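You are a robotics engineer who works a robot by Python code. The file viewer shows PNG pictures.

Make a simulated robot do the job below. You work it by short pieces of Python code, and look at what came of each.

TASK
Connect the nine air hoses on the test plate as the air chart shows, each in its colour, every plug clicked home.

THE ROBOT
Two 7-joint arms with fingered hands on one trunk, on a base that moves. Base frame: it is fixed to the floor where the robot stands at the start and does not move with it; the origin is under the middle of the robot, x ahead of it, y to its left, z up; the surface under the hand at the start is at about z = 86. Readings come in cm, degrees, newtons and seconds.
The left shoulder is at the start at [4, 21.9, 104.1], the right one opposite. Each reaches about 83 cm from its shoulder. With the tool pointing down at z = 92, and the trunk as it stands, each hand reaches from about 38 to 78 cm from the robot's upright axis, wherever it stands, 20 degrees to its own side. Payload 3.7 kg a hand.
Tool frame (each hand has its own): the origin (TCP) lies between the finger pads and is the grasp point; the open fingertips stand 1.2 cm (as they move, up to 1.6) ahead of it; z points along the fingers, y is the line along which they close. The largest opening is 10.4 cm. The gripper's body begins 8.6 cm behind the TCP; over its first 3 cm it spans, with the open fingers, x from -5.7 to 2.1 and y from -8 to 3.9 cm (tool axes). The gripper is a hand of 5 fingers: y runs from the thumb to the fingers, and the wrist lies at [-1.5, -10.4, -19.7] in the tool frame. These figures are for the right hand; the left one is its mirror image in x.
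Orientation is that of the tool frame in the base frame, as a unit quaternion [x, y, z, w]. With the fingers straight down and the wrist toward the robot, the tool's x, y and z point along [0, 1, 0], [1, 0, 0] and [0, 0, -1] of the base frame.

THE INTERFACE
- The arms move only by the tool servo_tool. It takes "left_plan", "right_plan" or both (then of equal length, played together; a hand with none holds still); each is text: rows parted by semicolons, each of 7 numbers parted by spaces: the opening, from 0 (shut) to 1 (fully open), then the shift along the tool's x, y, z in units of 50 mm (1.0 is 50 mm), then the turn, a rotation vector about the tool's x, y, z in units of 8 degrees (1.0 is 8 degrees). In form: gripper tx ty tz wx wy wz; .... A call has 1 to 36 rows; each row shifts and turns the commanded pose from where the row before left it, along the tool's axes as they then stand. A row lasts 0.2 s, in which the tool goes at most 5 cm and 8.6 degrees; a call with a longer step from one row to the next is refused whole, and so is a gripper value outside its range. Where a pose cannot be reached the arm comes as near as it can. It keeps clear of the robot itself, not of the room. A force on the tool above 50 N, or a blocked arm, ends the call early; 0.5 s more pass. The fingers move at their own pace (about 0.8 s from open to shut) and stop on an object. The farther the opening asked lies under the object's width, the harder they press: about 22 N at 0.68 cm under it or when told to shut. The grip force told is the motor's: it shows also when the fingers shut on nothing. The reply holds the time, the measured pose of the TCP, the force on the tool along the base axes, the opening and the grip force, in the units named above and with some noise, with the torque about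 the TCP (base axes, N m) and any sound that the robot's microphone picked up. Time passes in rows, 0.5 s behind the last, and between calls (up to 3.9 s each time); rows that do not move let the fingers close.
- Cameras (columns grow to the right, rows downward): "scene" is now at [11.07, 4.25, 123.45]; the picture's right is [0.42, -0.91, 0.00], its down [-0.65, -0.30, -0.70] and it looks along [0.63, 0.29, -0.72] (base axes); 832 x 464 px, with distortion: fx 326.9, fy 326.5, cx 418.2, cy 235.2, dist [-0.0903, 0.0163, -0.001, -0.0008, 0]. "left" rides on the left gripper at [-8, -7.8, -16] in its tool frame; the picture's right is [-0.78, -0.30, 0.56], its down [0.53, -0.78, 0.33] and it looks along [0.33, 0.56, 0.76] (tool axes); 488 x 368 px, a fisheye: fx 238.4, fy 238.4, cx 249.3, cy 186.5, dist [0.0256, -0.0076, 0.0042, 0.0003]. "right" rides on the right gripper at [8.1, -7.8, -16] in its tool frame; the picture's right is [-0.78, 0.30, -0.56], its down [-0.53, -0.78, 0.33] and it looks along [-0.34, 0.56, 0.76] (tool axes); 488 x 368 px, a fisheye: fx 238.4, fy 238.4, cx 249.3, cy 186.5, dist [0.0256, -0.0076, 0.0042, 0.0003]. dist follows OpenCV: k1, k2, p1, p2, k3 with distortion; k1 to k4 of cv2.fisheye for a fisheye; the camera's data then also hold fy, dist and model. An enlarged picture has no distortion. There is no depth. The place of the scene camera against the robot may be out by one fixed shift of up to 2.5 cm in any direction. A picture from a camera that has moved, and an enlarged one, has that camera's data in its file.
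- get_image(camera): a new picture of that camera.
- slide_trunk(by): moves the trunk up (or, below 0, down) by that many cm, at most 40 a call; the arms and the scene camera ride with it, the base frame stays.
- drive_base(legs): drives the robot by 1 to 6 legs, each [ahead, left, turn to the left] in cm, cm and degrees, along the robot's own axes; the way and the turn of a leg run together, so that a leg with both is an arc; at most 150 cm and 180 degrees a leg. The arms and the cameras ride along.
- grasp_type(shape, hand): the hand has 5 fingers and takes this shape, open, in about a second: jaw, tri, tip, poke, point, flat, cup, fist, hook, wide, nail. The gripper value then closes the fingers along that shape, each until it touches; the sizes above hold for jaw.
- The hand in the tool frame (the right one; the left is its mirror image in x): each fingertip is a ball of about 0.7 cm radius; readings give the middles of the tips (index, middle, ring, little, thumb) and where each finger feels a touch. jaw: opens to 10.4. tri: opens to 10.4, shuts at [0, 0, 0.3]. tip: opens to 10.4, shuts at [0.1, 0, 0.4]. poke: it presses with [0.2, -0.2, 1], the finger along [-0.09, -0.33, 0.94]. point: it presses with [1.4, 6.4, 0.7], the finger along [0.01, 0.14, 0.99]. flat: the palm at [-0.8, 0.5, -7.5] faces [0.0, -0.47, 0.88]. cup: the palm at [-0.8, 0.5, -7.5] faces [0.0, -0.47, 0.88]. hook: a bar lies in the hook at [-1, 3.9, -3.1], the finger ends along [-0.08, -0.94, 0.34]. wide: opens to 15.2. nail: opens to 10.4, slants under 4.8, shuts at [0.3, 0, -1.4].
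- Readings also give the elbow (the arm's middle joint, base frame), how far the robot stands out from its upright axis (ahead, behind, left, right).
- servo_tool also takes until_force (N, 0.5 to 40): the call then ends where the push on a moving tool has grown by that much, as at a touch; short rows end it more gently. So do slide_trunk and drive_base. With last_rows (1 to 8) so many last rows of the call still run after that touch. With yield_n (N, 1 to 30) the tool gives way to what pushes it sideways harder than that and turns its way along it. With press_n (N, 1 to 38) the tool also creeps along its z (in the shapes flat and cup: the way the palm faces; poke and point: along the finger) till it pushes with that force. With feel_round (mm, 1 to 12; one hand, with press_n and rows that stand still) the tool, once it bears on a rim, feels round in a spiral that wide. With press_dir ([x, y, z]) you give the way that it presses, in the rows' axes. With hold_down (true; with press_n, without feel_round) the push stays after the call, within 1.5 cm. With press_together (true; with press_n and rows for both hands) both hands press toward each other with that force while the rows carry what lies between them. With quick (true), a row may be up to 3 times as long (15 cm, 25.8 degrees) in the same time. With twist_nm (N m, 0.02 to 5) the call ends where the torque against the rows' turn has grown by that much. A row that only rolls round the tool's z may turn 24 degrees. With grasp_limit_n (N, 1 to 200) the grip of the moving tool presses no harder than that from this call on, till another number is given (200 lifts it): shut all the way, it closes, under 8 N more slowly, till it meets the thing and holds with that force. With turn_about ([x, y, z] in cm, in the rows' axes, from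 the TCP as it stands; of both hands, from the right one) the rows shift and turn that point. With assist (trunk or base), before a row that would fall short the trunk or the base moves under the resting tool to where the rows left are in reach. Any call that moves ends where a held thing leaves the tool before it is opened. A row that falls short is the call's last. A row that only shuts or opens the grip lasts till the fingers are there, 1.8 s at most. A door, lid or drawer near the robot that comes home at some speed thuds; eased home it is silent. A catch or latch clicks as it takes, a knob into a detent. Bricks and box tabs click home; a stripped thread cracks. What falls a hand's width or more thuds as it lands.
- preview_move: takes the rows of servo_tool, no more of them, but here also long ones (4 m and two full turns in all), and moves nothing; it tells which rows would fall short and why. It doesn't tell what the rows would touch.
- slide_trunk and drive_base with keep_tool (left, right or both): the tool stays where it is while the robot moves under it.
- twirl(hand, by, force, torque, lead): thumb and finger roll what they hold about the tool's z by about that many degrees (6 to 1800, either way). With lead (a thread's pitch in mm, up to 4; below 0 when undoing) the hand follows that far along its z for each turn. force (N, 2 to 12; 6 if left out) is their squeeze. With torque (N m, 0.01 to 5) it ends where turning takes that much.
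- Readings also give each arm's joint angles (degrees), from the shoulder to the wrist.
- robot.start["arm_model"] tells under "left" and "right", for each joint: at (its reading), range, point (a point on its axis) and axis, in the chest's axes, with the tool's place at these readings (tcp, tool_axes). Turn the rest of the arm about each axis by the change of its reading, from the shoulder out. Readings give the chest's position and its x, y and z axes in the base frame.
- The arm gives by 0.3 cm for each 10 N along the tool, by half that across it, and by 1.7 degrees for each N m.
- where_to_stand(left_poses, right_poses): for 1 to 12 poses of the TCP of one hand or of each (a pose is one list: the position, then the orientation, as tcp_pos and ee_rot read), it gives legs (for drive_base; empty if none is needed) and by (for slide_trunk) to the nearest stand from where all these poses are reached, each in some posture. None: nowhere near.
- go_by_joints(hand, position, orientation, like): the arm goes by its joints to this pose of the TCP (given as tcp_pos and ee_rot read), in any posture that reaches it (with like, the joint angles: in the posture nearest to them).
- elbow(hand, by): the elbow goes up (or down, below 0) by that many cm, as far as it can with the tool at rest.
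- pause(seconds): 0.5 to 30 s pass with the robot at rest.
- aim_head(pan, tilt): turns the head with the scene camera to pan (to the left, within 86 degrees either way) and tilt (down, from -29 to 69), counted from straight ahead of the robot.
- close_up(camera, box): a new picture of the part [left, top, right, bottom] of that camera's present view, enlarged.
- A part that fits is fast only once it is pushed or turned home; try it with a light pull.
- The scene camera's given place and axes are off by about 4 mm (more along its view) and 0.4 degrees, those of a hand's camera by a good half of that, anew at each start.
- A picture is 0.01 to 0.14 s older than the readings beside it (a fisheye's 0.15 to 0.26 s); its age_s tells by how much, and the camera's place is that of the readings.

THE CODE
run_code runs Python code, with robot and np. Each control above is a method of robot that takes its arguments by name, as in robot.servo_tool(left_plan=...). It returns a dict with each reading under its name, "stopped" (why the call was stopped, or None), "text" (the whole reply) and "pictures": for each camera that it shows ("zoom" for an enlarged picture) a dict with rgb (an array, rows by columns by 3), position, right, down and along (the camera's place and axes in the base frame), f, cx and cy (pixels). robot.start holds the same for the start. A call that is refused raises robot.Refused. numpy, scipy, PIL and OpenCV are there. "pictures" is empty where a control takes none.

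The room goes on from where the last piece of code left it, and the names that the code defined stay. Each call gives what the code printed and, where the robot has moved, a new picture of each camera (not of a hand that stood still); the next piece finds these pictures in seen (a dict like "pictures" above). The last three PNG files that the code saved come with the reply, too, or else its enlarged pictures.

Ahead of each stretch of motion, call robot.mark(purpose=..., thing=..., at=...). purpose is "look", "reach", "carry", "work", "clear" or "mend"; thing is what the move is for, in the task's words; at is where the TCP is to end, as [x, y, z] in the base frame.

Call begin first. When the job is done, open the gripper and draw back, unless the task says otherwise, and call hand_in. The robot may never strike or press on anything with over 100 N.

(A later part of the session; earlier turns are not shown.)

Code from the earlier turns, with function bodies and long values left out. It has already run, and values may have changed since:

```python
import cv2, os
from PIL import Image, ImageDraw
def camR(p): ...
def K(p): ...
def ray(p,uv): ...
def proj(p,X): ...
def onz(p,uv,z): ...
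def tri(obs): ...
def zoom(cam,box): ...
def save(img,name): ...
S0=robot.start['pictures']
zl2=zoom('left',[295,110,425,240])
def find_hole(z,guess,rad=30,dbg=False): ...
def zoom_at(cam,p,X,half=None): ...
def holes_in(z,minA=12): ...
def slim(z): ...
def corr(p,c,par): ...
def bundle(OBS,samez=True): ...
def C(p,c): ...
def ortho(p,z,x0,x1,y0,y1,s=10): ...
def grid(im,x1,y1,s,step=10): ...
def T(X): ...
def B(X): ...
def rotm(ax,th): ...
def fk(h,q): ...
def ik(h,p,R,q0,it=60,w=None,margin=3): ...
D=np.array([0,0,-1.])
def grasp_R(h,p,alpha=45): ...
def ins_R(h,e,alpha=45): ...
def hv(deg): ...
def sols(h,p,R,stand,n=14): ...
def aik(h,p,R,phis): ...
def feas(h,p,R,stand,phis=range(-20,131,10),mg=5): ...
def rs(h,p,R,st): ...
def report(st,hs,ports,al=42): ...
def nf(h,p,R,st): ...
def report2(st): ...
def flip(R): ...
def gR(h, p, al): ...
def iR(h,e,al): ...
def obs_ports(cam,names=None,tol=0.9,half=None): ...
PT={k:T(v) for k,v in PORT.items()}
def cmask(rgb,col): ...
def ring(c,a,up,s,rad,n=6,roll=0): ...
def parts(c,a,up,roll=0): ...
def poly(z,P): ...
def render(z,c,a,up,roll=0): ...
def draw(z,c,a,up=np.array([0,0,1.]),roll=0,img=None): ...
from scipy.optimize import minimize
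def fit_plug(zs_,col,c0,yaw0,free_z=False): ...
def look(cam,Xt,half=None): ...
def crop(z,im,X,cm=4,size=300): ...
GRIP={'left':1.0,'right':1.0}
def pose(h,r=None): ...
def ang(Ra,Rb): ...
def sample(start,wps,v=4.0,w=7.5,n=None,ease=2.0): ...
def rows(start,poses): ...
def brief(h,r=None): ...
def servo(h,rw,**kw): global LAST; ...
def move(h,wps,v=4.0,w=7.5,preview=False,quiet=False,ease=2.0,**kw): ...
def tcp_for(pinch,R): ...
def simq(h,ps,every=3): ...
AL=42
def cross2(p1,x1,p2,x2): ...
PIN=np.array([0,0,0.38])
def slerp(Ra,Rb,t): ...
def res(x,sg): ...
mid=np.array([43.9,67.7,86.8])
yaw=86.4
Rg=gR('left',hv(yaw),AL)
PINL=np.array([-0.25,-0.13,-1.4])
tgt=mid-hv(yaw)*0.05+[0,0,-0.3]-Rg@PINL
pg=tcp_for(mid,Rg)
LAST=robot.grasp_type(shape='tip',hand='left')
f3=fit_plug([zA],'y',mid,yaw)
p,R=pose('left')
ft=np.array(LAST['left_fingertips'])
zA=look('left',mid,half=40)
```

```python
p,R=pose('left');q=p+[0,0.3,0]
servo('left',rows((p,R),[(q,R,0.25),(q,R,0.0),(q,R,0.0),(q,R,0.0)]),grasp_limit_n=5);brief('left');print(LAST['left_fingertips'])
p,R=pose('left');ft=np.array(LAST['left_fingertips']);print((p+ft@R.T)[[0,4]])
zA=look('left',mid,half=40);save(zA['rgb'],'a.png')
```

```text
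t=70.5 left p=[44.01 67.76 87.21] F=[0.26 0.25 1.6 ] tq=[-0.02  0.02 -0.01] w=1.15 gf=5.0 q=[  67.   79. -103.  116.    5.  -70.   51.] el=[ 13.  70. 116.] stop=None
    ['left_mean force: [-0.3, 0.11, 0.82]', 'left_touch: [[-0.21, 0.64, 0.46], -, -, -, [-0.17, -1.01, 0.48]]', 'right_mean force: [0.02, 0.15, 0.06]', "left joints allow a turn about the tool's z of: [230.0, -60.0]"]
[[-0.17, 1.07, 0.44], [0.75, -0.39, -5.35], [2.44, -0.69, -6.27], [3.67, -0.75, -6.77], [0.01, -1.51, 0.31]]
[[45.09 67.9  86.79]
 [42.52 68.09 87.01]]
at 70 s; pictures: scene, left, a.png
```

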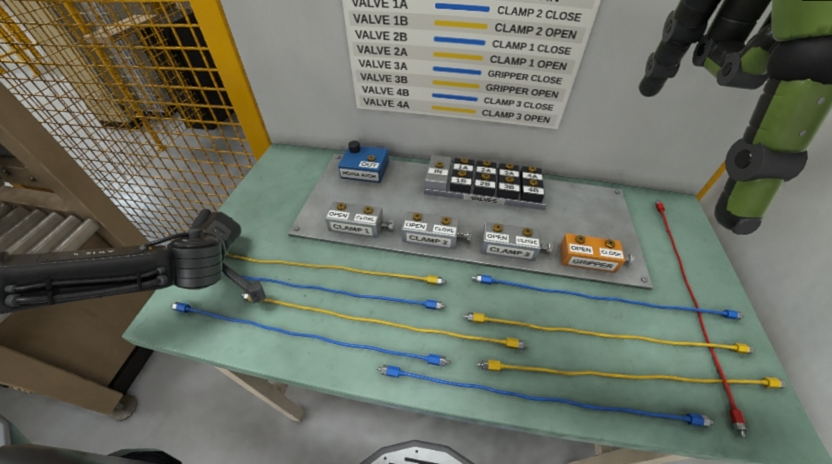

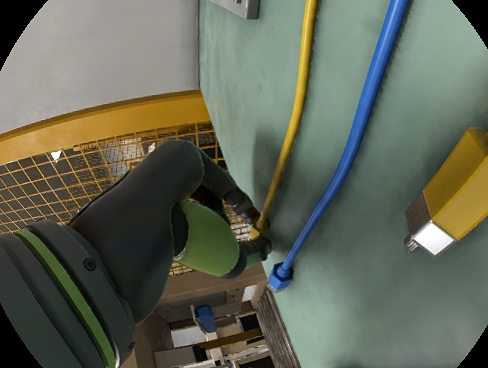

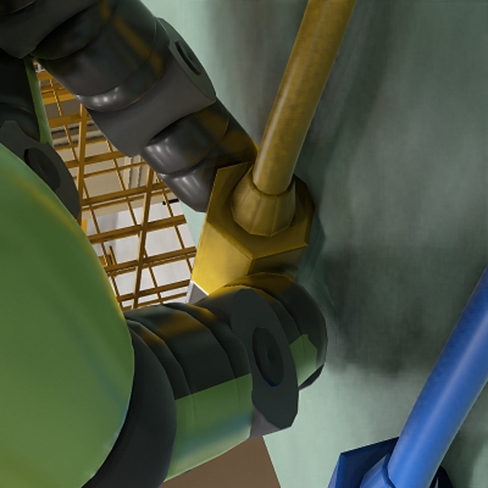

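```python
robot.mark(purpose='carry',thing='yellow hose plug to valve 2A',at=B(PT['2A']+[0,0,1.8]).round(1).tolist())
p,R=pose('left')
servo('left',rows((p,R),[(p+[0,0,dz],R,0.0) for dz in (0.3,0.8,1.5)]));brief('left');print(LAST['left_fingertips'])
p,R=pose('left')
zA=look('left',p+R@PIN,half=40);save(zA['rgb'],'a.png')
```

```text
t=71.6 left p=[43.89 67.68 88.55] F=[ 0.98  0.71 -1.  ] tq=[-0.05 -0.02  0.03] w=1.11 gf=5.0 q=[  68.   80. -102.  118.    7.  -71.   49.] el=[ 12.  71. 117.] stop=None
    ['left_touch: [[-0.2, 0.61, 0.47], -, -, -, [-0.21, -0.91, 0.41]]', "left joints allow a turn about the tool's z of: [230.0, -60.0]"]
[[-0.1, 0.99, 0.41], [0.81, -0.37, -5.58], [2.48, -0.56, -6.4], [3.68, -0.63, -6.9], [0.01, -1.51, 0.31]]
at 72 s; pictures: scene, left, a.png
```

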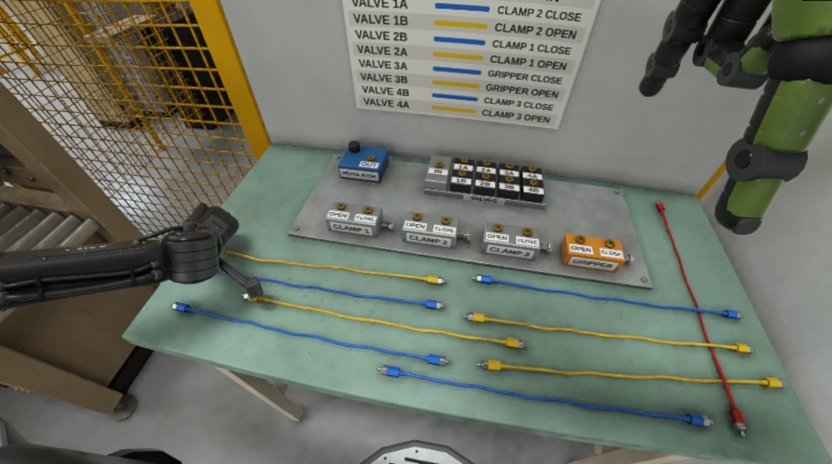

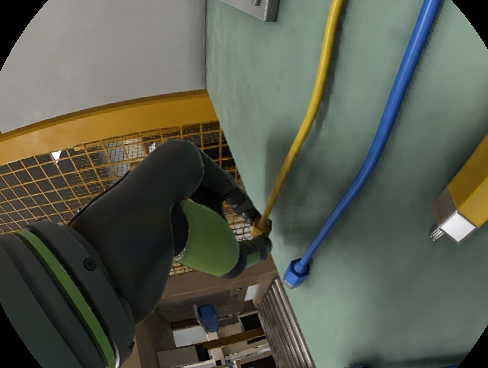

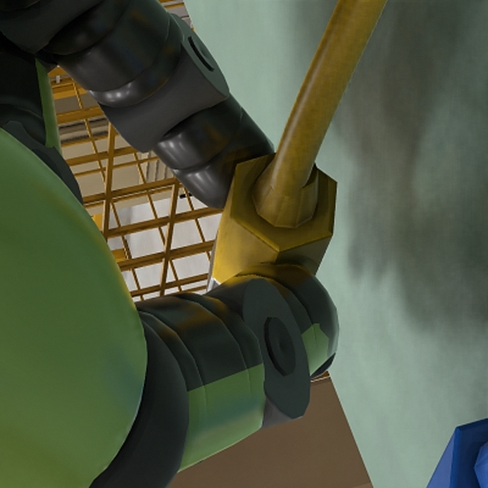

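```python
p,R=pose('left')
servo('left',rows((p,R),[(p,R,0.0)]*2),grasp_limit_n=10);brief('left');print(LAST['left_fingertips'])
p,R=pose('left')
zA2=look('left',p+R@PIN,half=40);save(np.hstack([zA['rgb'],zA2['rgb']]),'a.png')
```

```text
t=72.6 left p=[43.89 67.69 88.57] F=[ 0.48  0.3  -0.3 ] tq=[-0.01 -0.03  0.01] w=0.0 gf=4.1 q=[  68.   80. -102.  118.    7.  -71.   49.] el=[ 12.  71. 117.] stop=stopped in row 2 (left hand): the held thing left the tool; the commanded pose is now the measured one
    ['left_mean force: [0.27, 0.11, -0.01]', 'right_mean force: [0.15, 0.07, 0.11]', "left joints allow a turn about the tool's z of: [230.0, -60.0]", 'stopped in row 2 (left hand): the held thing left the tool; the commanded pose is now the measured one']
[[-0.06, 0.42, 0.37], [0.9, -0.39, -4.8], [2.53, -0.68, -5.52], [3.6, -0.77, -6.13], [-0.01, -0.83, 0.36]]
at 73 s; pictures: scene, left, a.png
```

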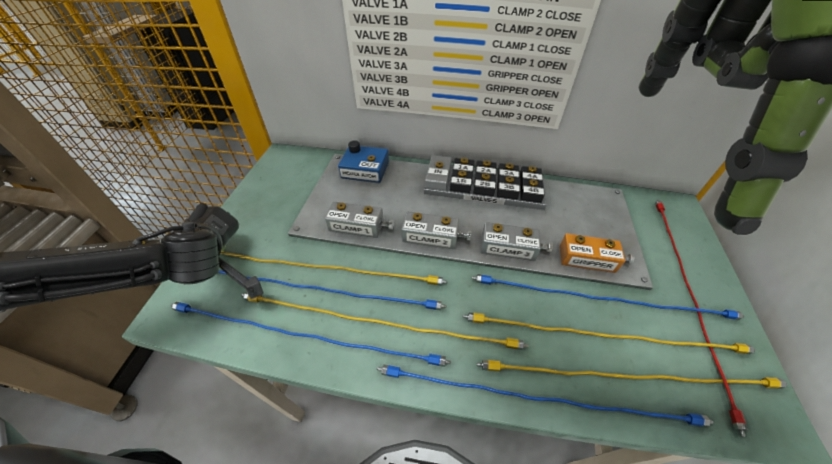

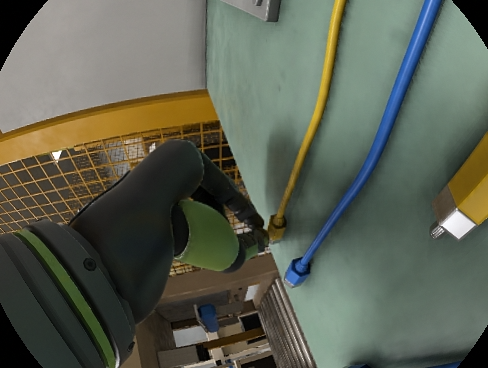

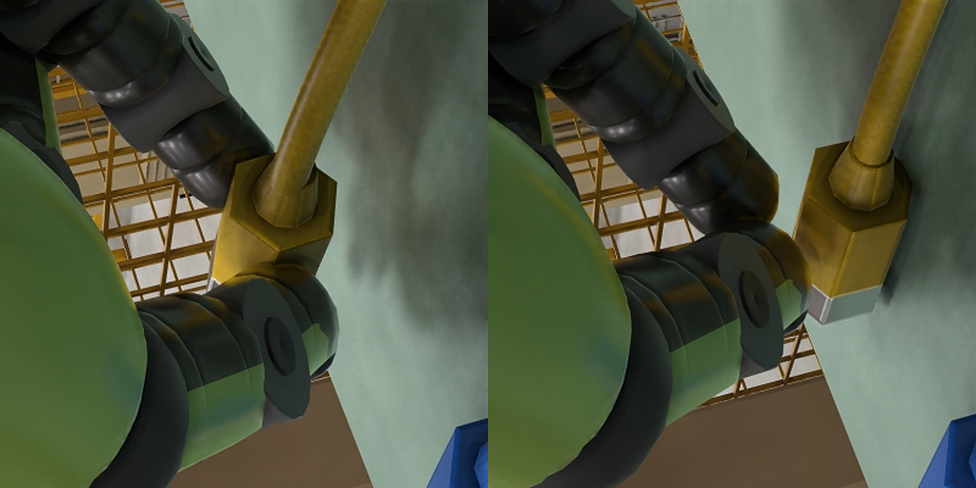

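```python
fs=sorted(os.listdir('pics'));print(len(fs),fs[-45:])
im=Image.open('pics/'+fs[-1]) if fs[-1].endswith('png') else None
print(im.info if im else None)
```

```text
446 ['192_scene.png', '195_left.json', '195_left.png', '196_zoom.json', '196_zoom.png', '199_left.json', '199_left.png', '200_zoom.json', '200_zoom.png', '201_left.json', '201_left.png', '201_right.json', '201_right.png', '201_scene.json', '201_scene.png', '203_left.json', '203_left.png', '204_zoom.json', '204_zoom.png', '205_left.json', '205_left.png', '205_right.json', '205_right.png', '205_scene.json', '205_scene.png', '207_left.json', '207_left.png', '208_zoom.json', '208_zoom.png', '209_left.json', '209_left.png', '209_right.json', '209_right.png', '209_scene.json', '209_scene.png', '211_left.json', '211_left.png', '212_zoom.json', '212_zoom.png', '213_left.json', '213_left.png', '213_right.json', '213_right.png', '213_scene.json', '213_scene.png']
{}
at 73 s; pictures: none, as the robot has not moved
```

```python
import json
def load(n):
    d=json.load(open(f'pics/{n}.json'));d={k:(np.array(v) if isinstance(v,list) else v) for k,v in d.items()};d['rgb']=np.array(Image.open(f'pics/{n}.png').convert('RGB'));return d
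zl=[x[:-4] for x in fs if x.endswith('zoom.png') and int(x[:3])>135]
for n in zl:
    d=load(n);print(n,d['rgb'].shape[:2],T(d['position']),d['f'],d['cx'],d['cy'])
```

```text
137_zoom (461, 832) [ 13.5   19.64 138.62] 1937.5 1916.9 -230.1
139_zoom (461, 832) [ 13.5   19.64 138.62] 2122.2 282.7 -588.3
144_zoom (488, 488) [36.95 49.11 97.03] 1160.8 -52.6 46.9
146_zoom (461, 832) [ 13.44  19.71 138.67] 1108.3 1136.2 216.6
149_zoom (488, 488) [36.95 49.11 97.03] 988.5 -144.5 -162.4
151_zoom (488, 488) [36.95 49.11 97.03] 540.5 -384.6 74.5
154_zoom (488, 488) [37.19 50.22 91.66] 1216.1 212.2 -2.8
158_zoom (488, 488) [37.18 50.45 91.75] 1216.1 201.2 2.4
164_zoom (488, 488) [37.12 50.16 94.99] 1384.5 214.8 -9.0
166_zoom (488, 488) [37.12 50.16 94.99] 1560.8 -24.2 -9.7
167_zoom (461, 832) [ 13.51  19.75 138.66] 538.3 35.3 441.1
169_zoom (461, 832) [ 13.51  19.75 138.66] 2218.2 299.7 -67.0
171_zoom (461, 832) [ 13.51  19.75 138.66] 2194.2 300.7 -234.3
173_zoom (461, 832) [ 13.51  19.75 138.66] 2081.4 -221.7 -467.4
175_zoom (461, 832) [ 13.51  19.75 138.66] 2122.2 276.1 -588.3
177_zoom (461, 832) [ 13.51  19.75 138.66] 2194.2 -41.1 -66.3
179_zoom (461, 832) [ 13.51  19.75 138.66] 2156.2 31.5 -309.9
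181_zoom (461, 832) [ 13.51  19.75 138.66] 2065.4 -55.2 -604.9
183_zoom (461, 832) [ 13.51  19.75 138.66] 2105.7 603.2 -656.8
187_zoom (488, 488) [35.06 50.88 94.02] 1093.2 190.1 49.1
191_zoom (488, 488) [35.09 52.15 91.44] 1102.3 215.1 73.2
196_zoom (488, 488) [35.   50.83 95.08] 1555.6 -44.0 4.3
200_zoom (488, 488) [34.96 50.7  91.76] 1378.3 202.1 -20.7
204_zoom (488, 488) [35.11 51.03 91.82] 1380.4 189.9 -14.9
208_zoom (488, 488) [35.12 51.04 93.23] 1378.3 202.1 -20.7
212_zoom (488, 488) [35.13 51.06 93.23] 1378.3 202.1 -20.7
at 73 s; pictures: none, as the robot has not moved
```

```python
def same(d,f=1700,cx=240,cy=-60,size=480):
    s_=f/d['f'];M=np.array([[s_,0,cx-s_*d['cx']],[0,s_,cy-s_*d['cy']]]);im=cv2.warpAffine(d['rgb'],M,(size,size),flags=cv2.INTER_CUBIC)
    im=(255*(im/255.)**0.6).astype(np.uint8)
    for k in range(0,size,80): im[k,::4]=255; im[::4,k]=255
    return im
t=[same(load(n)) for n in('200_zoom','204_zoom','208_zoom','158_zoom','212_zoom','164_zoom')]
save(np.vstack([np.hstack(t[:3]),np.hstack(t[3:])]),'a.png')
```

```text
at 73 s; pictures: a.png
```

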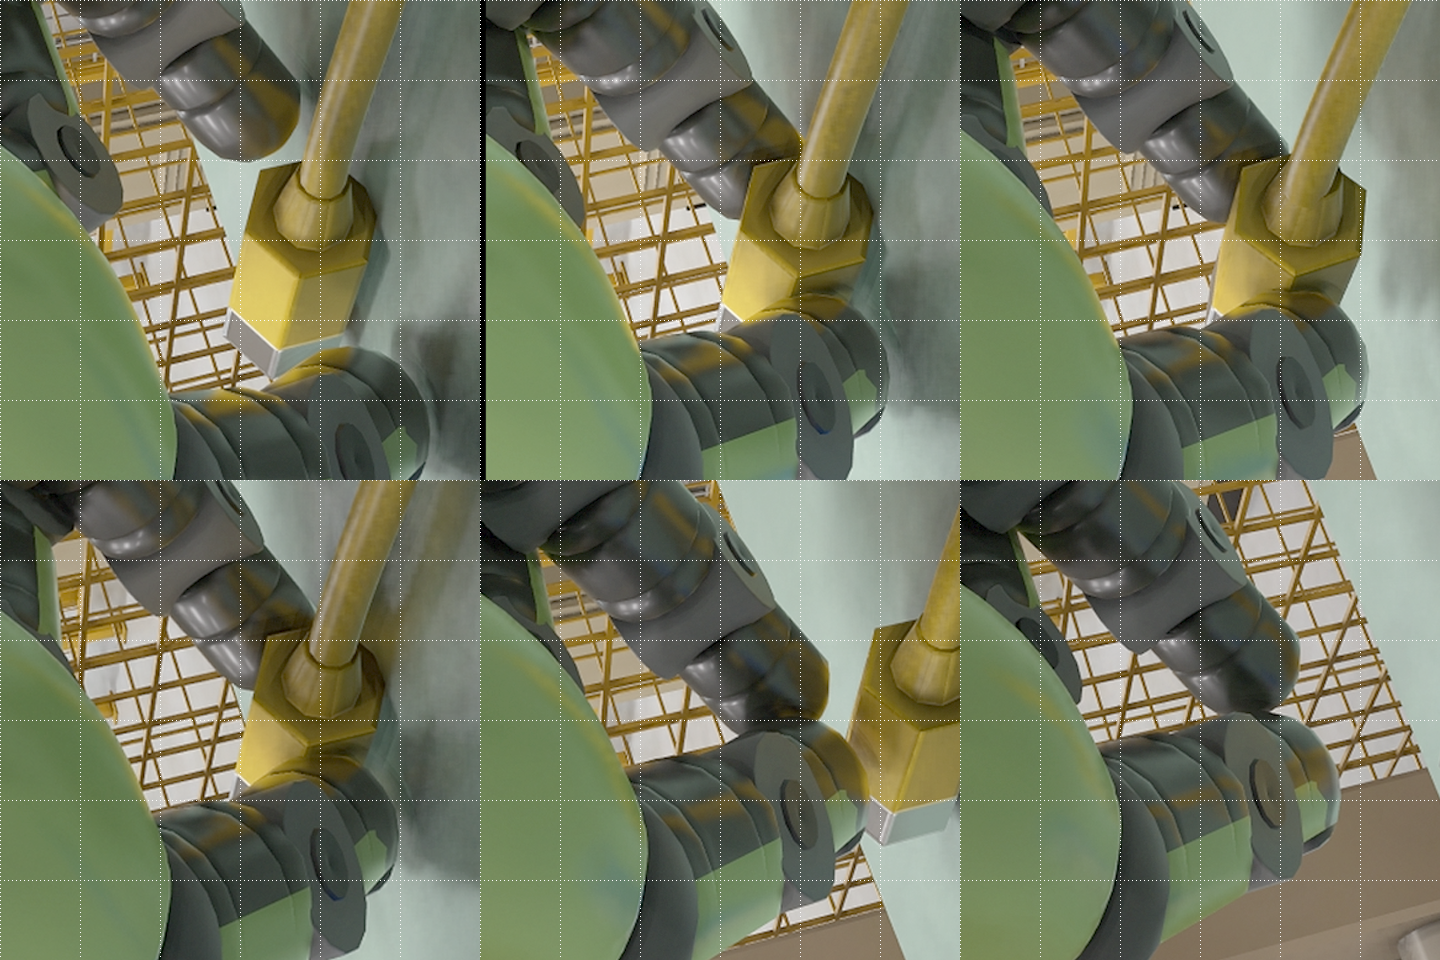

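```python
ZP=86.72
robot.mark(purpose='mend',thing='yellow hose, outer plug',at=B([43.9,67.6,87]).round(1).tolist())
zA=look('left',mid,half=35);f3=fit_plug([zA],'y',mid,yaw);print(f3['mid'],f3['yaw'])
mid=f3['mid'].copy();yaw=f3['yaw'];Rg=gR('left',hv(yaw),AL);pg=tcp_for(mid,Rg);print(pg)
p,R=pose('left');servo('left',rows((p,R),[(p+[0,0,0.3],R,0.25)]))
move('left',[(pg+[0,0,0.8],Rg,0.25),(pg+[0,0,-0.3],Rg,0.25)],v=1.5,until_force=2.5)
p,R=pose('left');dn=(R.T@D).tolist()
servo('left',rows((p,R),[(p,R,0.25),(p,R,0.25),(p,R,0.0),(p,R,0.0),(p,R,0.0)]),grasp_limit_n=5,press_n=3,press_dir=dn);brief('left')
p,R=pose('left');ft=np.array(LAST['left_fingertips']);print(ft[[0,4]],(p+ft@R.T)[[0,4]])
zA=look('left',p+R@PIN,half=40);save(same(zA),'a.png')
```

```text
[43.55 67.92 86.72] 89.60669390366539
[43.55 67.64 86.97]
t=75.0 left p=[43.46 67.41 87.1 ] F=[-0.1   0.02  0.4 ] tq=[ 0.   -0.04  0.03] w=2.68 gf=0.1 q=[  66.   77. -102.  116.    6.  -74.   52.] el=[ 13.  70. 116.] stop=stopped in row 3 (left hand): the force on the tool changed by as much as was asked; the commanded pose now lies on the row's line, as far along as the tool got
    ['left_touch: [[-0.33, 2.1, 1.19], -, -, -, -]', "left joints allow a turn about the tool's z of: [230.0, -60.0]", "stopped in row 3 (left hand): the force on the tool changed by as much as was asked; the commanded pose now lies on the row's line, as far along as the tool got"]
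    err [ 0.09  0.23 -0.43] 0.32
t=76.7 left p=[43.61 67.48 87.09] F=[1.55 0.07 5.2 ] tq=[ 0.03 -0.07 -0.01] w=0.95 gf=5.0 q=[  66.   77. -102.  116.    6.  -74.   52.] el=[ 13.  70. 116.] stop=None
    ['left_mean force: [0.69, 0.22, 3.1]', 'left_touch: [[-0.21, 1.07, 0.85], -, -, -, [-0.27, -0.95, 0.38]]', 'right_mean force: [-0.03, -0.19, 0.02]', "left joints allow a turn about the tool's z of: [230.0, -60.0]"]
[[-0.08  1.19  0.47]
 [-0.03 -1.41  0.27]] [[44.8  67.76 86.72]
 [42.2  67.68 86.88]]
at 77 s; pictures: scene, left, a.png
```

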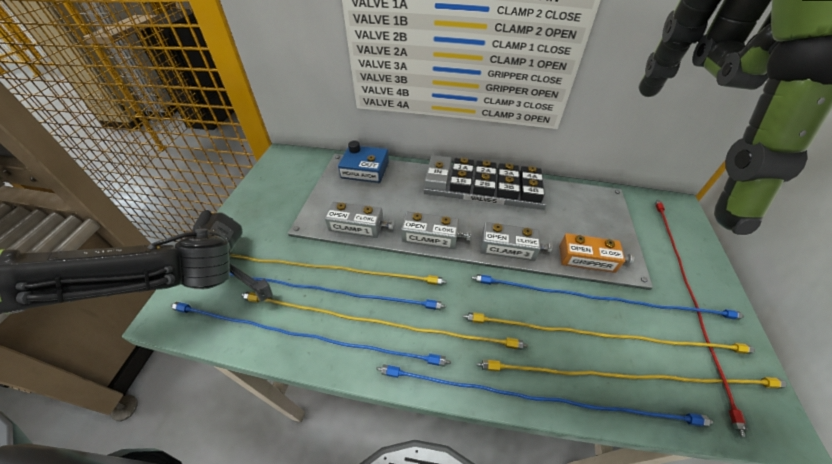

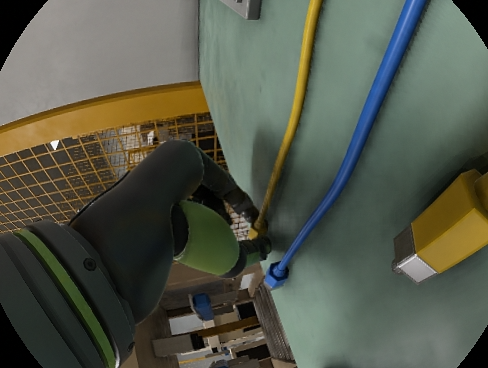

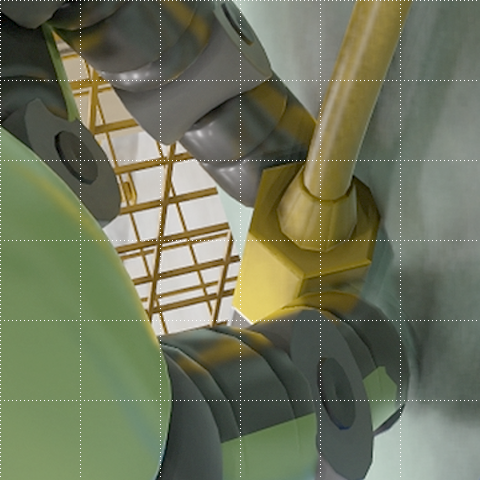

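```python
robot.mark(purpose='carry',thing='yellow hose plug to valve 2A',at=B(PT['2A']+[0,0,1.8]).round(1).tolist())
t=[same(zA)]
p,R=pose('left')
servo('left',rows((p,R),[(p+[0,0,dz],R,0.0) for dz in (0.3,0.8,1.4,2.0)]));brief('left');print(LAST['left_fingertips'])
p,R=pose('left')
for i in range(2):
    zA=look('left',p+R@PIN,half=40);t.append(same(zA))
    if i==0:
        LAST=robot.pause(seconds=2.5);brief('left');print(LAST['left_fingertips'])
save(np.hstack(t),'a.png')
```

```text
t=77.9 left p=[43.46 67.61 88.78] F=[ 0.61 -0.03 -0.9 ] tq=[-0.01 -0.04 -0.03] w=0.9 gf=3.0 q=[  68.   79. -100.  118.    8.  -75.   50.] el=[ 13.  71. 117.] stop=None
    ['left_touch: [[-0.14, 0.61, 0.47], -, -, -, [-0.23, -0.96, 0.44]]', "left joints allow a turn about the tool's z of: [230.0, -60.0]"]
[[-0.04, 1.07, 0.38], [1.01, -0.32, -5.42], [2.5, -0.57, -6.26], [3.67, -0.72, -6.7], [-0.03, -1.41, 0.27]]
t=80.4 left p=[43.49 67.62 88.77] F=[ 0.22  0.05 -0.4 ] tq=[0.   0.02 0.02] w=0.9 gf=2.9 q=[  68.   79. -100.  118.    8.  -75.   50.] el=[ 13.  70. 117.] stop=None
    ['left_mean force: [0.21, 0.05, -0.2]', 'left_touch: [[-0.16, 0.64, 0.53], -, -, -, [-0.26, -0.82, 0.55]]', 'right_mean force: [0.03, -0.01, 0.08]']
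[[-0.04, 1.07, 0.38], [1.01, -0.32, -5.42], [2.5, -0.57, -6.26], [3.67, -0.72, -6.7], [-0.03, -1.41, 0.27]]
at 80 s; pictures: scene, left, a.png
```

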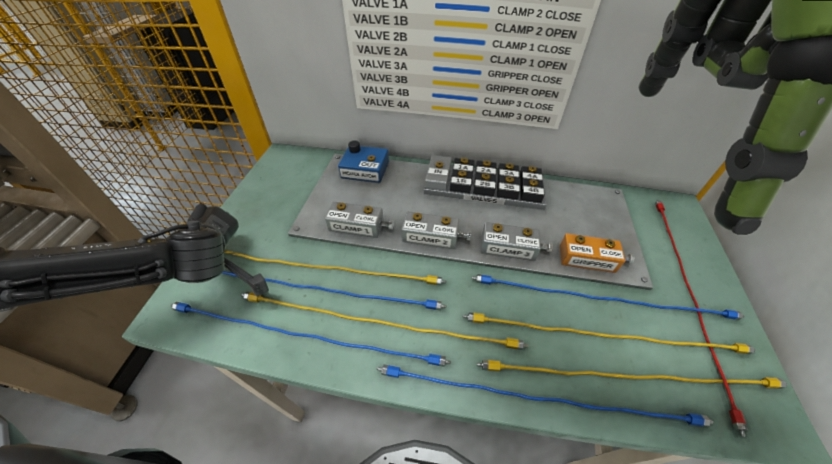

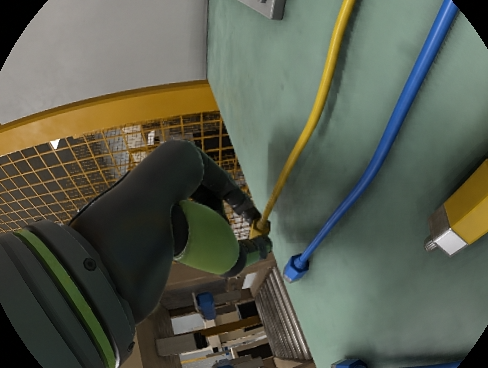

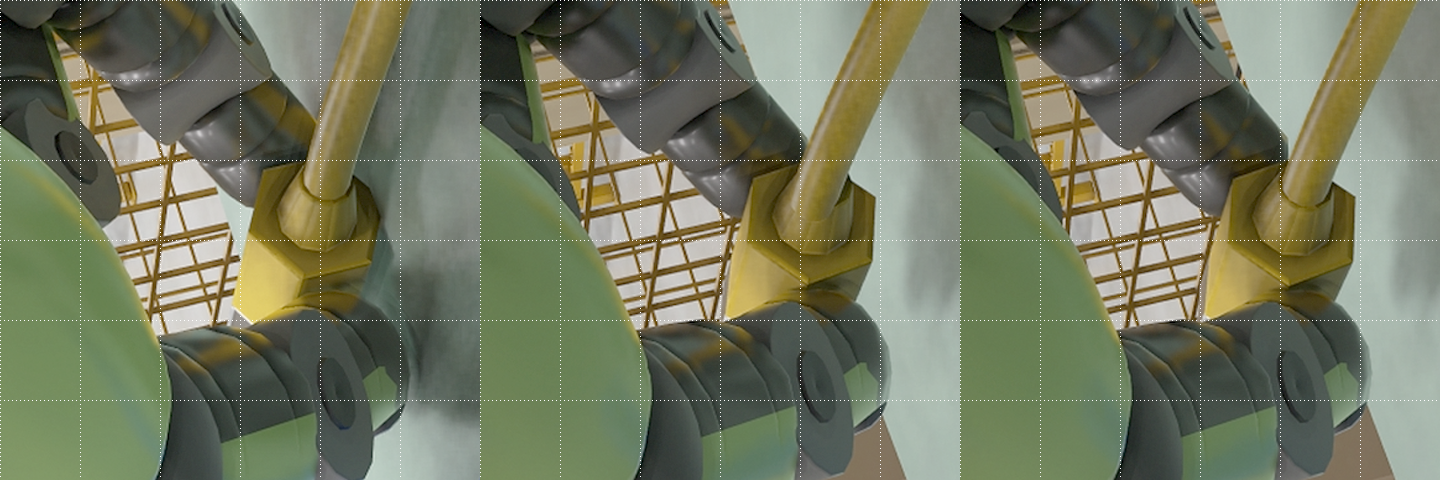

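```python
p,R=pose('left');Ri=iR('left',hv(-65),AL)
wps=[(p+[0,-2,4],R,0),(np.array([45,56,99.]),slerp(R,Ri,0.4),0),(np.array([46,46,102.]),slerp(R,Ri,0.75),0)]
move('left',wps,v=2.0,w=5);print(LAST['left_fingertips'])
p,R=pose('left')
zA=look('left',p+R@PIN,half=40);save(same(zA),'a.png')
zB=look('scene',p+[0,-3,-2],half=80);save(zB['rgb'],'b.png')
```

```text
t=84.6 left p=[ 46.1   46.   102.18] F=[ 0.43  0.11 -0.2 ] tq=[0.02 0.07 0.02] w=0.9 gf=3.2 q=[ 77.  81. -77. 132.  53. -63.  84.] el=[ 12.  71. 119.] stop=None
    ['left_touch: [[-0.1, 0.63, 0.54], -, -, -, [-0.1, -0.83, 0.49]]', "left joints allow a turn about the tool's z of: [40.0, -100.0]"]
    err [-0.1   0.   -0.18] 0.6
[[-0.04, 1.07, 0.38], [1.01, -0.32, -5.42], [2.5, -0.57, -6.26], [3.67, -0.72, -6.7], [-0.03, -1.41, 0.27]]
at 85 s; pictures: scene, left, a.png, b.png
```

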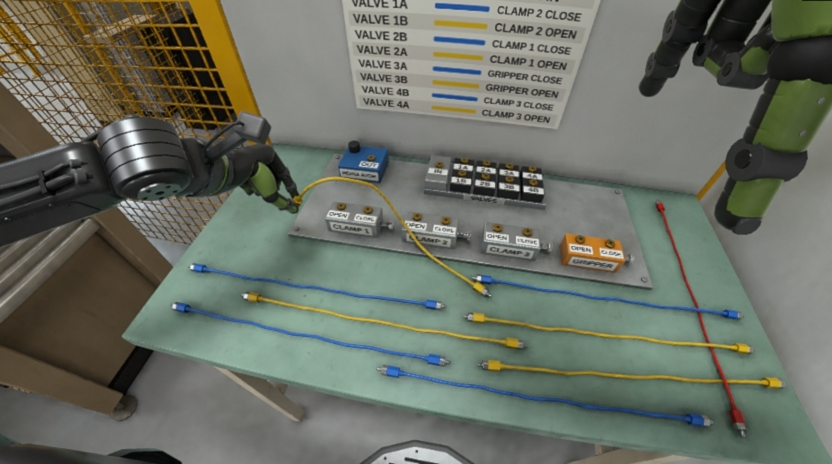

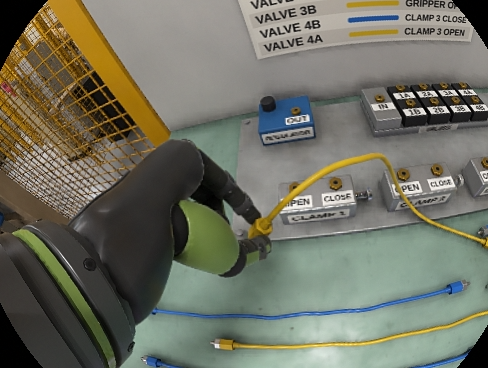

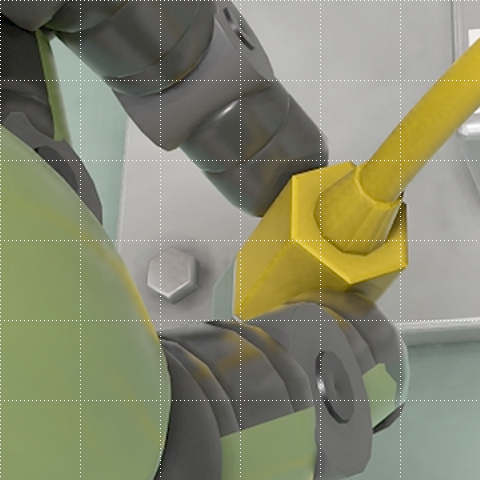

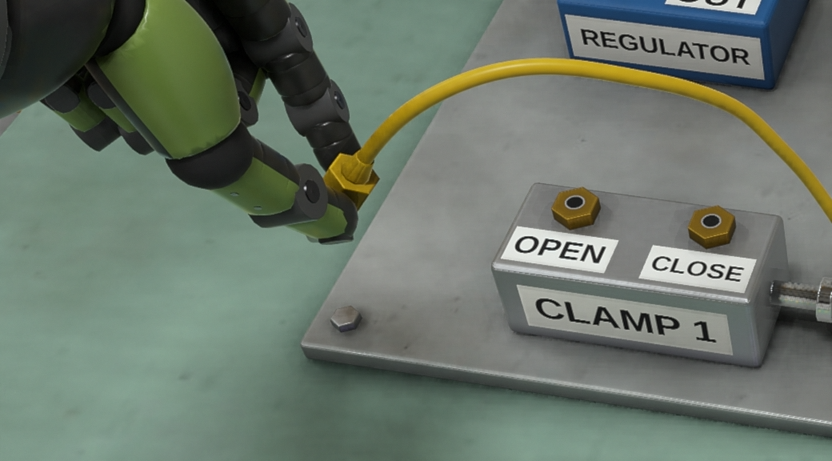

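```python
p,R=pose('left');Ri=iR('left',hv(-78),40)
hover=tcp_for(PT['2A']+[0,0,5.2],Ri)
wps=[(np.array([58,30,105.]),slerp(R,Ri,0.7),0),(hover+[-4,2,4],Ri,0),(hover,Ri,0)]
move('left',wps,v=2.2,w=5);print(LAST['left_fingertips'])
p,R=pose('left')
zA=look('left',p+R@PIN,half=40);save(zA['rgb'],'a.png')
zB=look('scene',p+[0,0,-2],half=60);save(zB['rgb'],'b.png')
zC=look('right',p+[0,0,-2],half=25);save(zC['rgb'],'c.png')
```

```text
t=87.7 left p=[ 60.58  27.32 105.06] F=[ 0.05 -0.22  0.5 ] tq=[-0.02  0.04 -0.03] w=0.06 gf=0.1 q=[ 82.  43. -78. 102.  54. -57.  91.] el=[ 30.  60. 117.] stop=stopped in row 14 (left hand): the held thing left the tool; the commanded pose is now the measured one
    ["left joints allow a turn about the tool's z of: [40.0, -140.0]", 'heard: thud', 'stopped in row 14 (left hand): the held thing left the tool; the commanded pose is now the measured one']
    err [ 15.33 -11.79  -7.9 ] 5.53
[[-0.09, 0.59, 0.38], [0.89, -0.25, -4.64], [2.4, -0.65, -5.47], [3.69, -0.76, -6.21], [-0.02, -0.96, 0.31]]
at 88 s; pictures: scene, left, a.png, b.png, c.png
```

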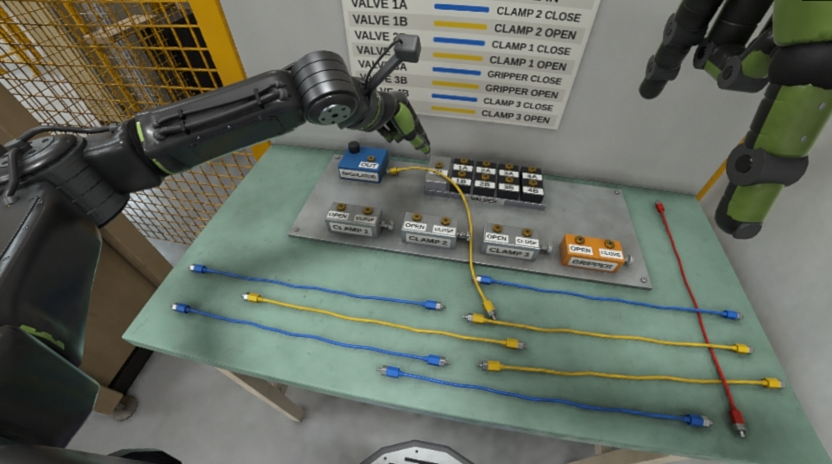

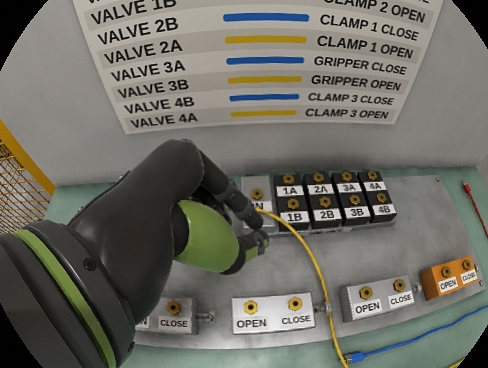

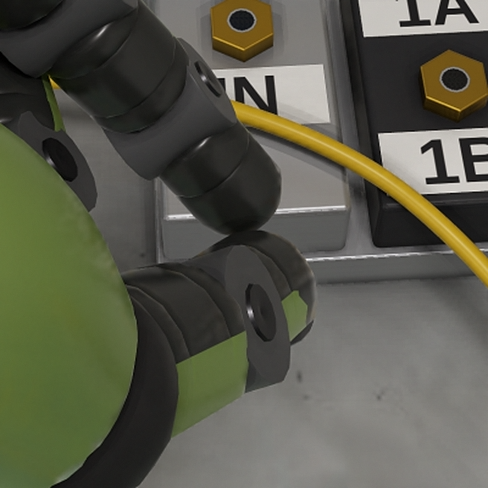

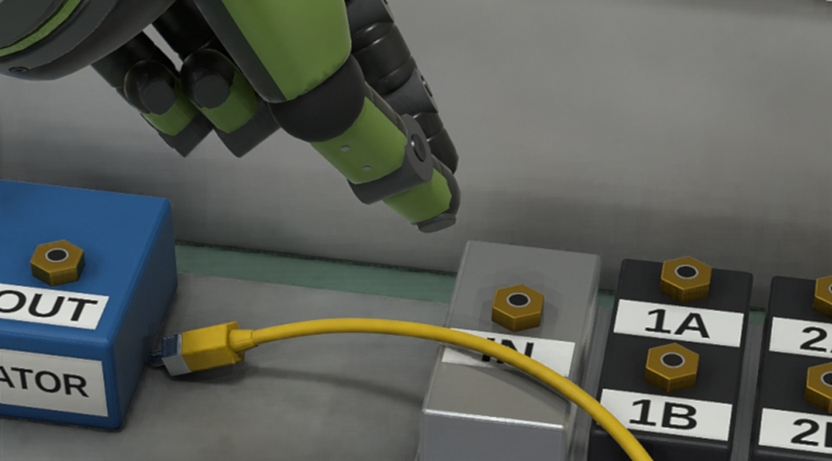

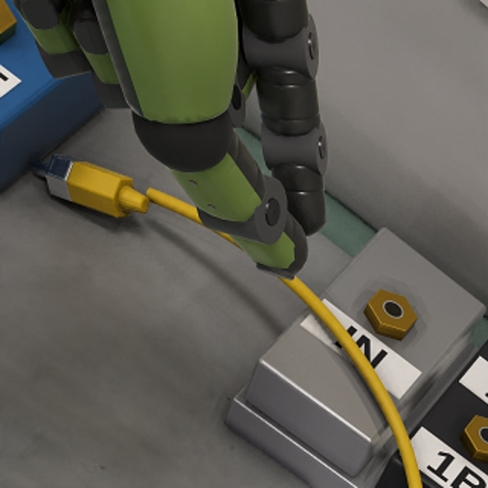

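```python
robot.mark(purpose='mend',thing='dropped yellow plug',at=B([71,36,88]).round(1).tolist())
g0=np.array([71,35.5,88.])
zS=look('scene',g0,half=50);zR=look('right',g0,half=20)
LAST=robot.grasp_type(shape='tri',hand='left');GRIP['left']=1.0;print(LAST['left_fingertips'],LAST['left_grip_width'])
save(zS['rgb'],'a.png');save(zR['rgb'],'b.png')
```

```text
[[-0.7, 5.39, 0.39], [1.06, 5.04, 0.39], [2.4, -0.65, -5.47], [3.69, -0.76, -6.21], [-0.05, -5.74, 0.19]] 9.32
at 89 s; pictures: scene, left, a.png, b.png
```

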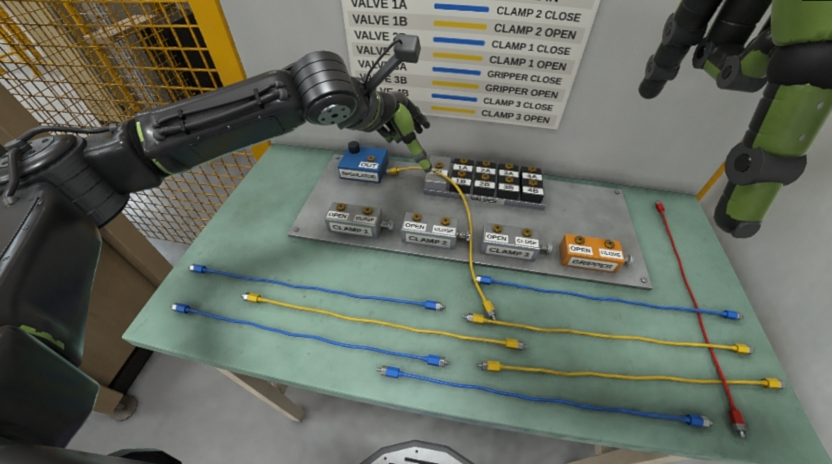

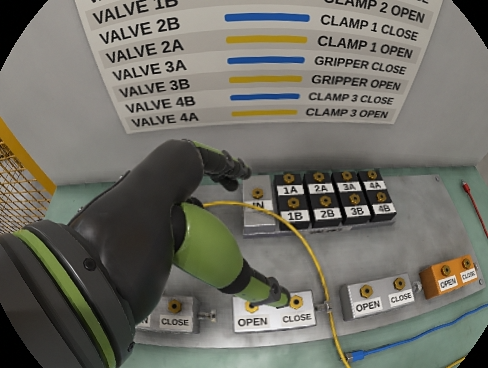

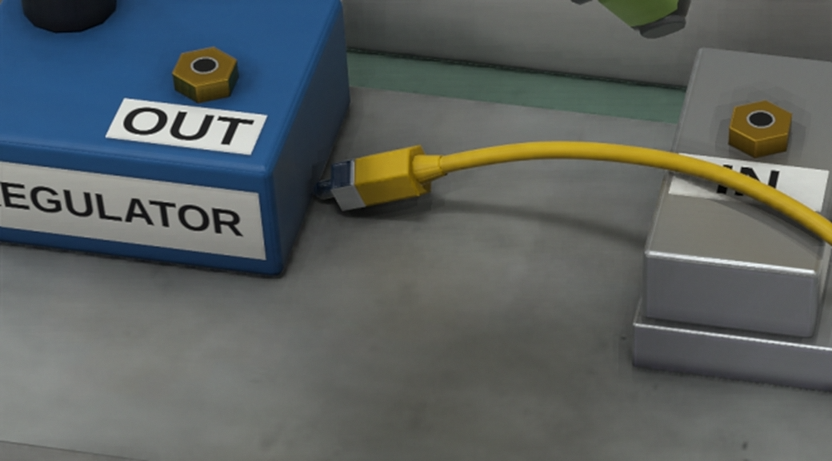

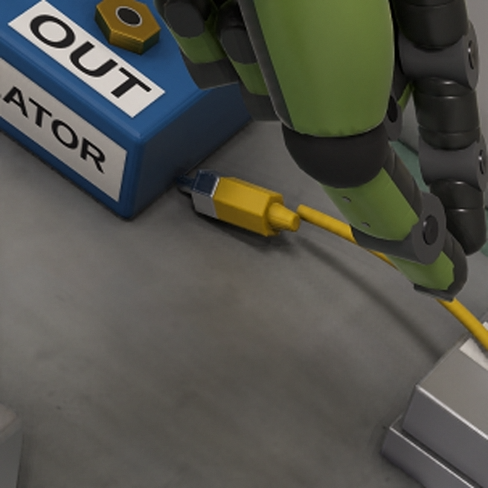

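```python
zS=look('scene',g0,half=50);zR=look('right',g0,half=20)
f4=fit_plug([zS,zR],'y',np.array([72.,37]),95,free_z=True) if 0 else None
def fit_free(zs_,col,mid0,a0,wz=None,roll0=0):
    """5-dof silhouette fit; mid0,a0 in the table frame; wz: optional extra cost(mid,a)"""
    ms=[cv2.GaussianBlur(cmask(z['rgb'],col).astype(np.float32),(0,0),1.2) for z in zs_]
    a0=np.array(a0,float)/np.linalg.norm(a0);e1=np.cross(a0,[0.3,0.5,0.8]);e1/=np.linalg.norm(e1);e2=np.cross(a0,e1)
    def geo(x):
        a=a0+0.4*(x[3]*e1+x[4]*e2);return mid0+x[:3],a/np.linalg.norm(a)
    def cost(x):
        m_,a=geo(x);c=B(m_+1.3*a);t=0
        for z,m in zip(zs_,ms):
            t+=(render(z,c,B(a),B(e1),x[5])*(1-2*m)).sum()/(z['f']/np.linalg.norm(c-z['position']))**2
        return t+(wz(m_,a) if wz else 0)
    x0=np.zeros(6);x0[5]=roll0
    for _ in range(3):
        o=minimize(cost,x0,method='Nelder-Mead',options=dict(initial_simplex=np.r_[[x0],x0+0.3*np.eye(6)],xatol=4e-3,fatol=1e-3,maxfev=400));x0=o.x
    m_,a=geo(o.x);return dict(mid=m_,at=a,c=B(m_+1.3*a),a=B(a),up=B(e1),roll=o.x[5],cost=o.fun)
# plate corner bolts / corners from the first pictures
s0=C(S0['scene'],'scene');l0=C(S0['left'],'left');r0=C(S0['right'],'right')
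z7=C(load('007_zoom'),'scene');z12=C(zl2,'left')
for nm,a_,b_ in (('gripper top front-left',(403,235),(203,188)),('gripper top front-right',(692,272),(277,236)),):
    pass
print('block edges',T(onz(zS,[(273,168),(285,272),(343,0),(348,92),(645,255),(812,270),(700,50),(635,318)],91.0)))
print('on 87',T(onz(zS,[(283,274),(350,92),(635,365)],87.0)))
m0=T(onz(zS,(378,178),88.2));print(m0)
f4=fit_free([zS,zR],'y',m0,[-0.1,1,-0.3]);print(f4['mid'],f4['at'],f4['cost'])
save(np.hstack([crop(z,draw(z,f4['c'],f4['a'],f4['up'],f4['roll']),B(f4['mid']),4,450) for z in (zS,zR)]),'a.png')
```

```text
block edges [[69.49 39.16 91.  ]
 [65.3  37.7  91.  ]
 [77.52 39.2  91.  ]
 [73.22 37.96 91.  ]
 [67.77 28.39 91.  ]
 [67.99 23.9  91.  ]
 [77.06 28.4  91.  ]
 [65.23 28.2  91.  ]]
on 87 [[69.69 39.3  87.  ]
 [78.39 39.49 87.  ]
 [67.76 28.61 87.  ]]
[73.   37.21 88.2 ]
[72.89 36.92 88.27] [ 0.64  0.39 -0.66] -4.668494310560031
at 92 s; pictures: a.png
```

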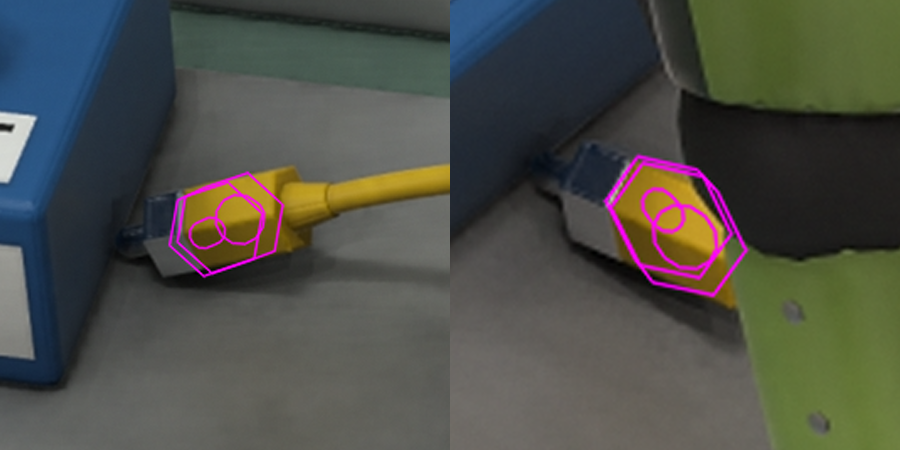

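```python
zR0=C(load(sorted([x[:-4] for x in os.listdir('pics') if x.endswith('zoom.png')])[-3]),'right')
def on_plate(zs_):
    return lambda m,a: 30*((m[2]+1.3*a[2]-0.72*np.sqrt(1-a[2]**2))-87.15)**2
for a0 in ([0,1,-0.3],[-0.3,1,-0.1],[0.2,1,-0.5]):
    f4=fit_free([zS],'y',np.array([72.9,36.9,88.3]),a0,wz=on_plate(0));print(f4['mid'],f4['at'],f4['cost'],'tip',f4['mid']+2.3*f4['at'])
    if a0[0]==0 or f4['cost']<fb['cost']: fb=f4
print(zR0['rgb'].shape)
save(np.hstack([crop(z,draw(z,fb['c'],fb['a'],fb['up'],fb['roll']),B(fb['mid']),4,450) for z in (zS,zR0)]),'a.png')
print(T(onz(zS,(318,190),87.5)),T(onz(zS,(441,164),89)))
```

```text
[73.15 37.   88.14] [-0.21  0.95 -0.23] -3.0922901154297793 tip [72.67 39.19 87.62]
[73.16 37.01 88.13] [-0.21  0.95 -0.22] -3.085318855524714 tip [72.67 39.2  87.63]
[73.14 36.98 88.16] [-0.18  0.95 -0.24] -3.0873372186648456 tip [72.72 39.17 87.6 ]
(488, 488, 3)
[72.98 39.07 87.5 ] [72.99 35.28 89.  ]
at 92 s; pictures: a.png
```

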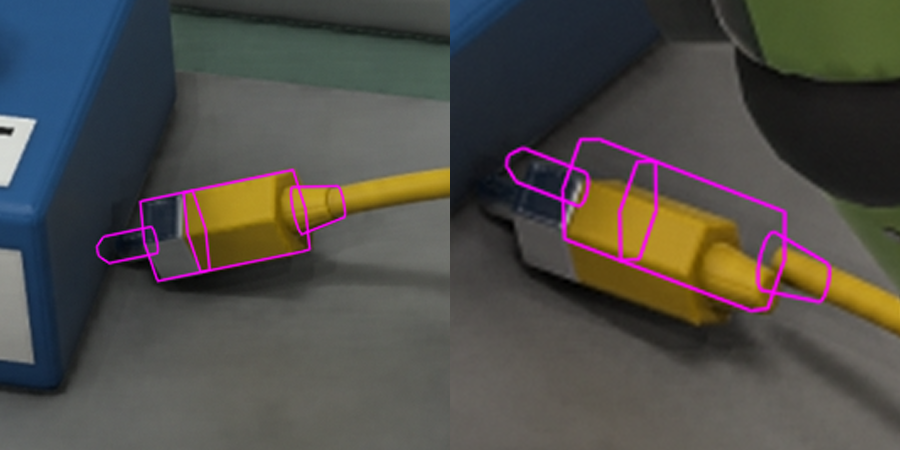

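```python
AL=50
def a_tool(h,al):
    s_=1 if h=='left' else -1;a=np.radians(abs(al));return np.array([s_*np.sign(al)*np.sin(a),0,np.cos(a)])
Rg=gR('left',fb['at'],AL);print(Rg.T@fb['at'],a_tool('left',AL))
at=a_tool('left',AL);nt=np.array([-at[2],0,at[0]])
MIDT=0.6*at+0.2*nt
pg=fb['mid']-Rg@MIDT;p,R=pose('left')
wps=[(np.array([68,33,100.]),slerp(R,Rg,0.7),0.45),(pg-Rg@nt*3.0,Rg,0.29)]
ps=move('left',wps,preview=True)
move('left',wps,v=3);print(LAST['left_fingertips'])
zA=look('left',fb['mid'],half=45);save(draw(zA,fb['c'],fb['a'],fb['up'],fb['roll']),'a.png')
```

```text
[0.77 0.   0.64] [0.77 0.   0.64]
11 rows: every row is in reach
left fingertips at the last pose, as now bent (base frame): [[69.0, 53.9, 90.8], [68.4, 55.2, 91.5], [62.8, 51.4, 97.4], [62.4, 52.1, 98.6], [58.0, 49.6, 91.3]]
t=97.7 left p=[72.98 36.95 91.45] F=[ 0.37 -2.03  0.7 ] tq=[-0.03  0.02 -0.06] w=3.11 gf=0.0 q=[ 82.  -0. -99.  25.  49. -67.  42.] el=[ 37.  38. 115.] stop=None
    ['left_touch: [-, [1.26, 1.98, 1.23], -, -, -]', "left joints allow a turn about the tool's z of: [30.0, -10.0]"]
    err [ 0.14  0.18 -0.06] 0.18
[[-0.76, 2.23, 0.39], [0.77, 2.25, 0.38], [2.4, -0.65, -5.47], [3.56, -0.82, -6.16], [0.03, -2.32, 0.28]]
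at 98 s; pictures: scene, left, a.png
```

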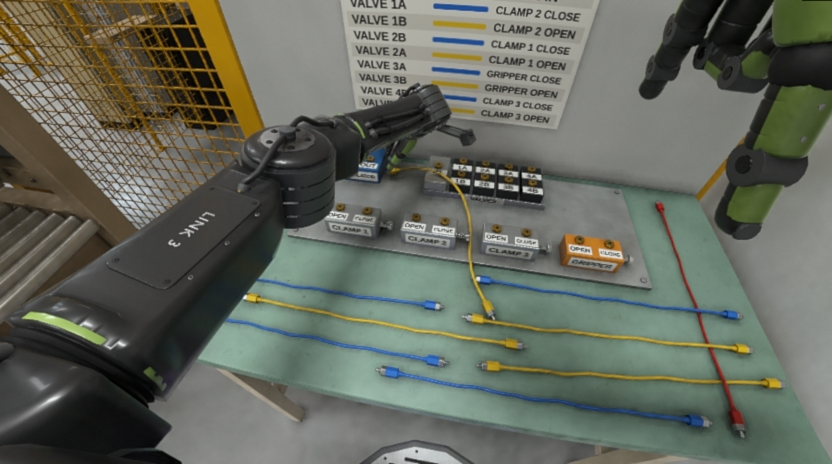

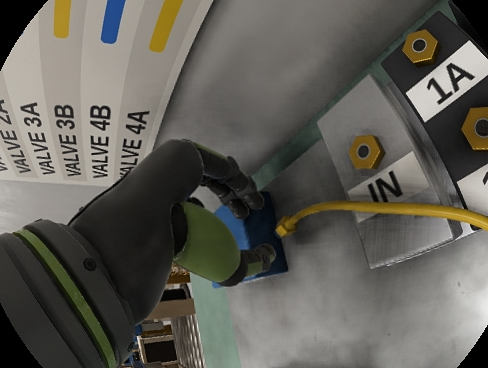

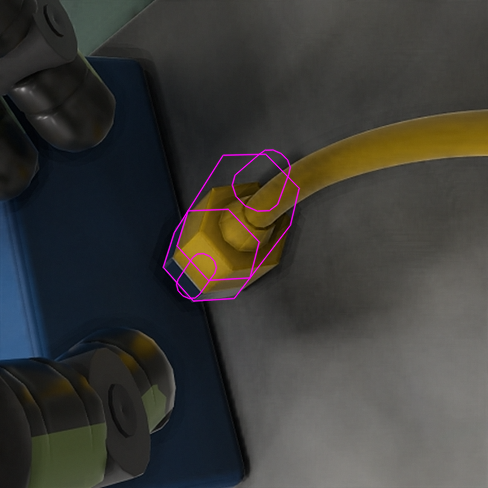

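```python
fb=fit_free([zS,zA],'y',fb['mid'],[0,0.95,-0.33]);print(fb['mid'],fb['at'],fb['cost'],'tip',fb['mid']+2.3*fb['at'])
save(np.hstack([crop(z,draw(z,fb['c'],fb['a'],fb['up'],fb['roll']),B(fb['mid']),3,450) for z in (zS,zA)]),'a.png')
```

```text
[72.91 36.82 88.39] [ 0.12  0.89 -0.45] -4.996423541501344 tip [73.2  38.86 87.36]
at 98 s; pictures: a.png
```

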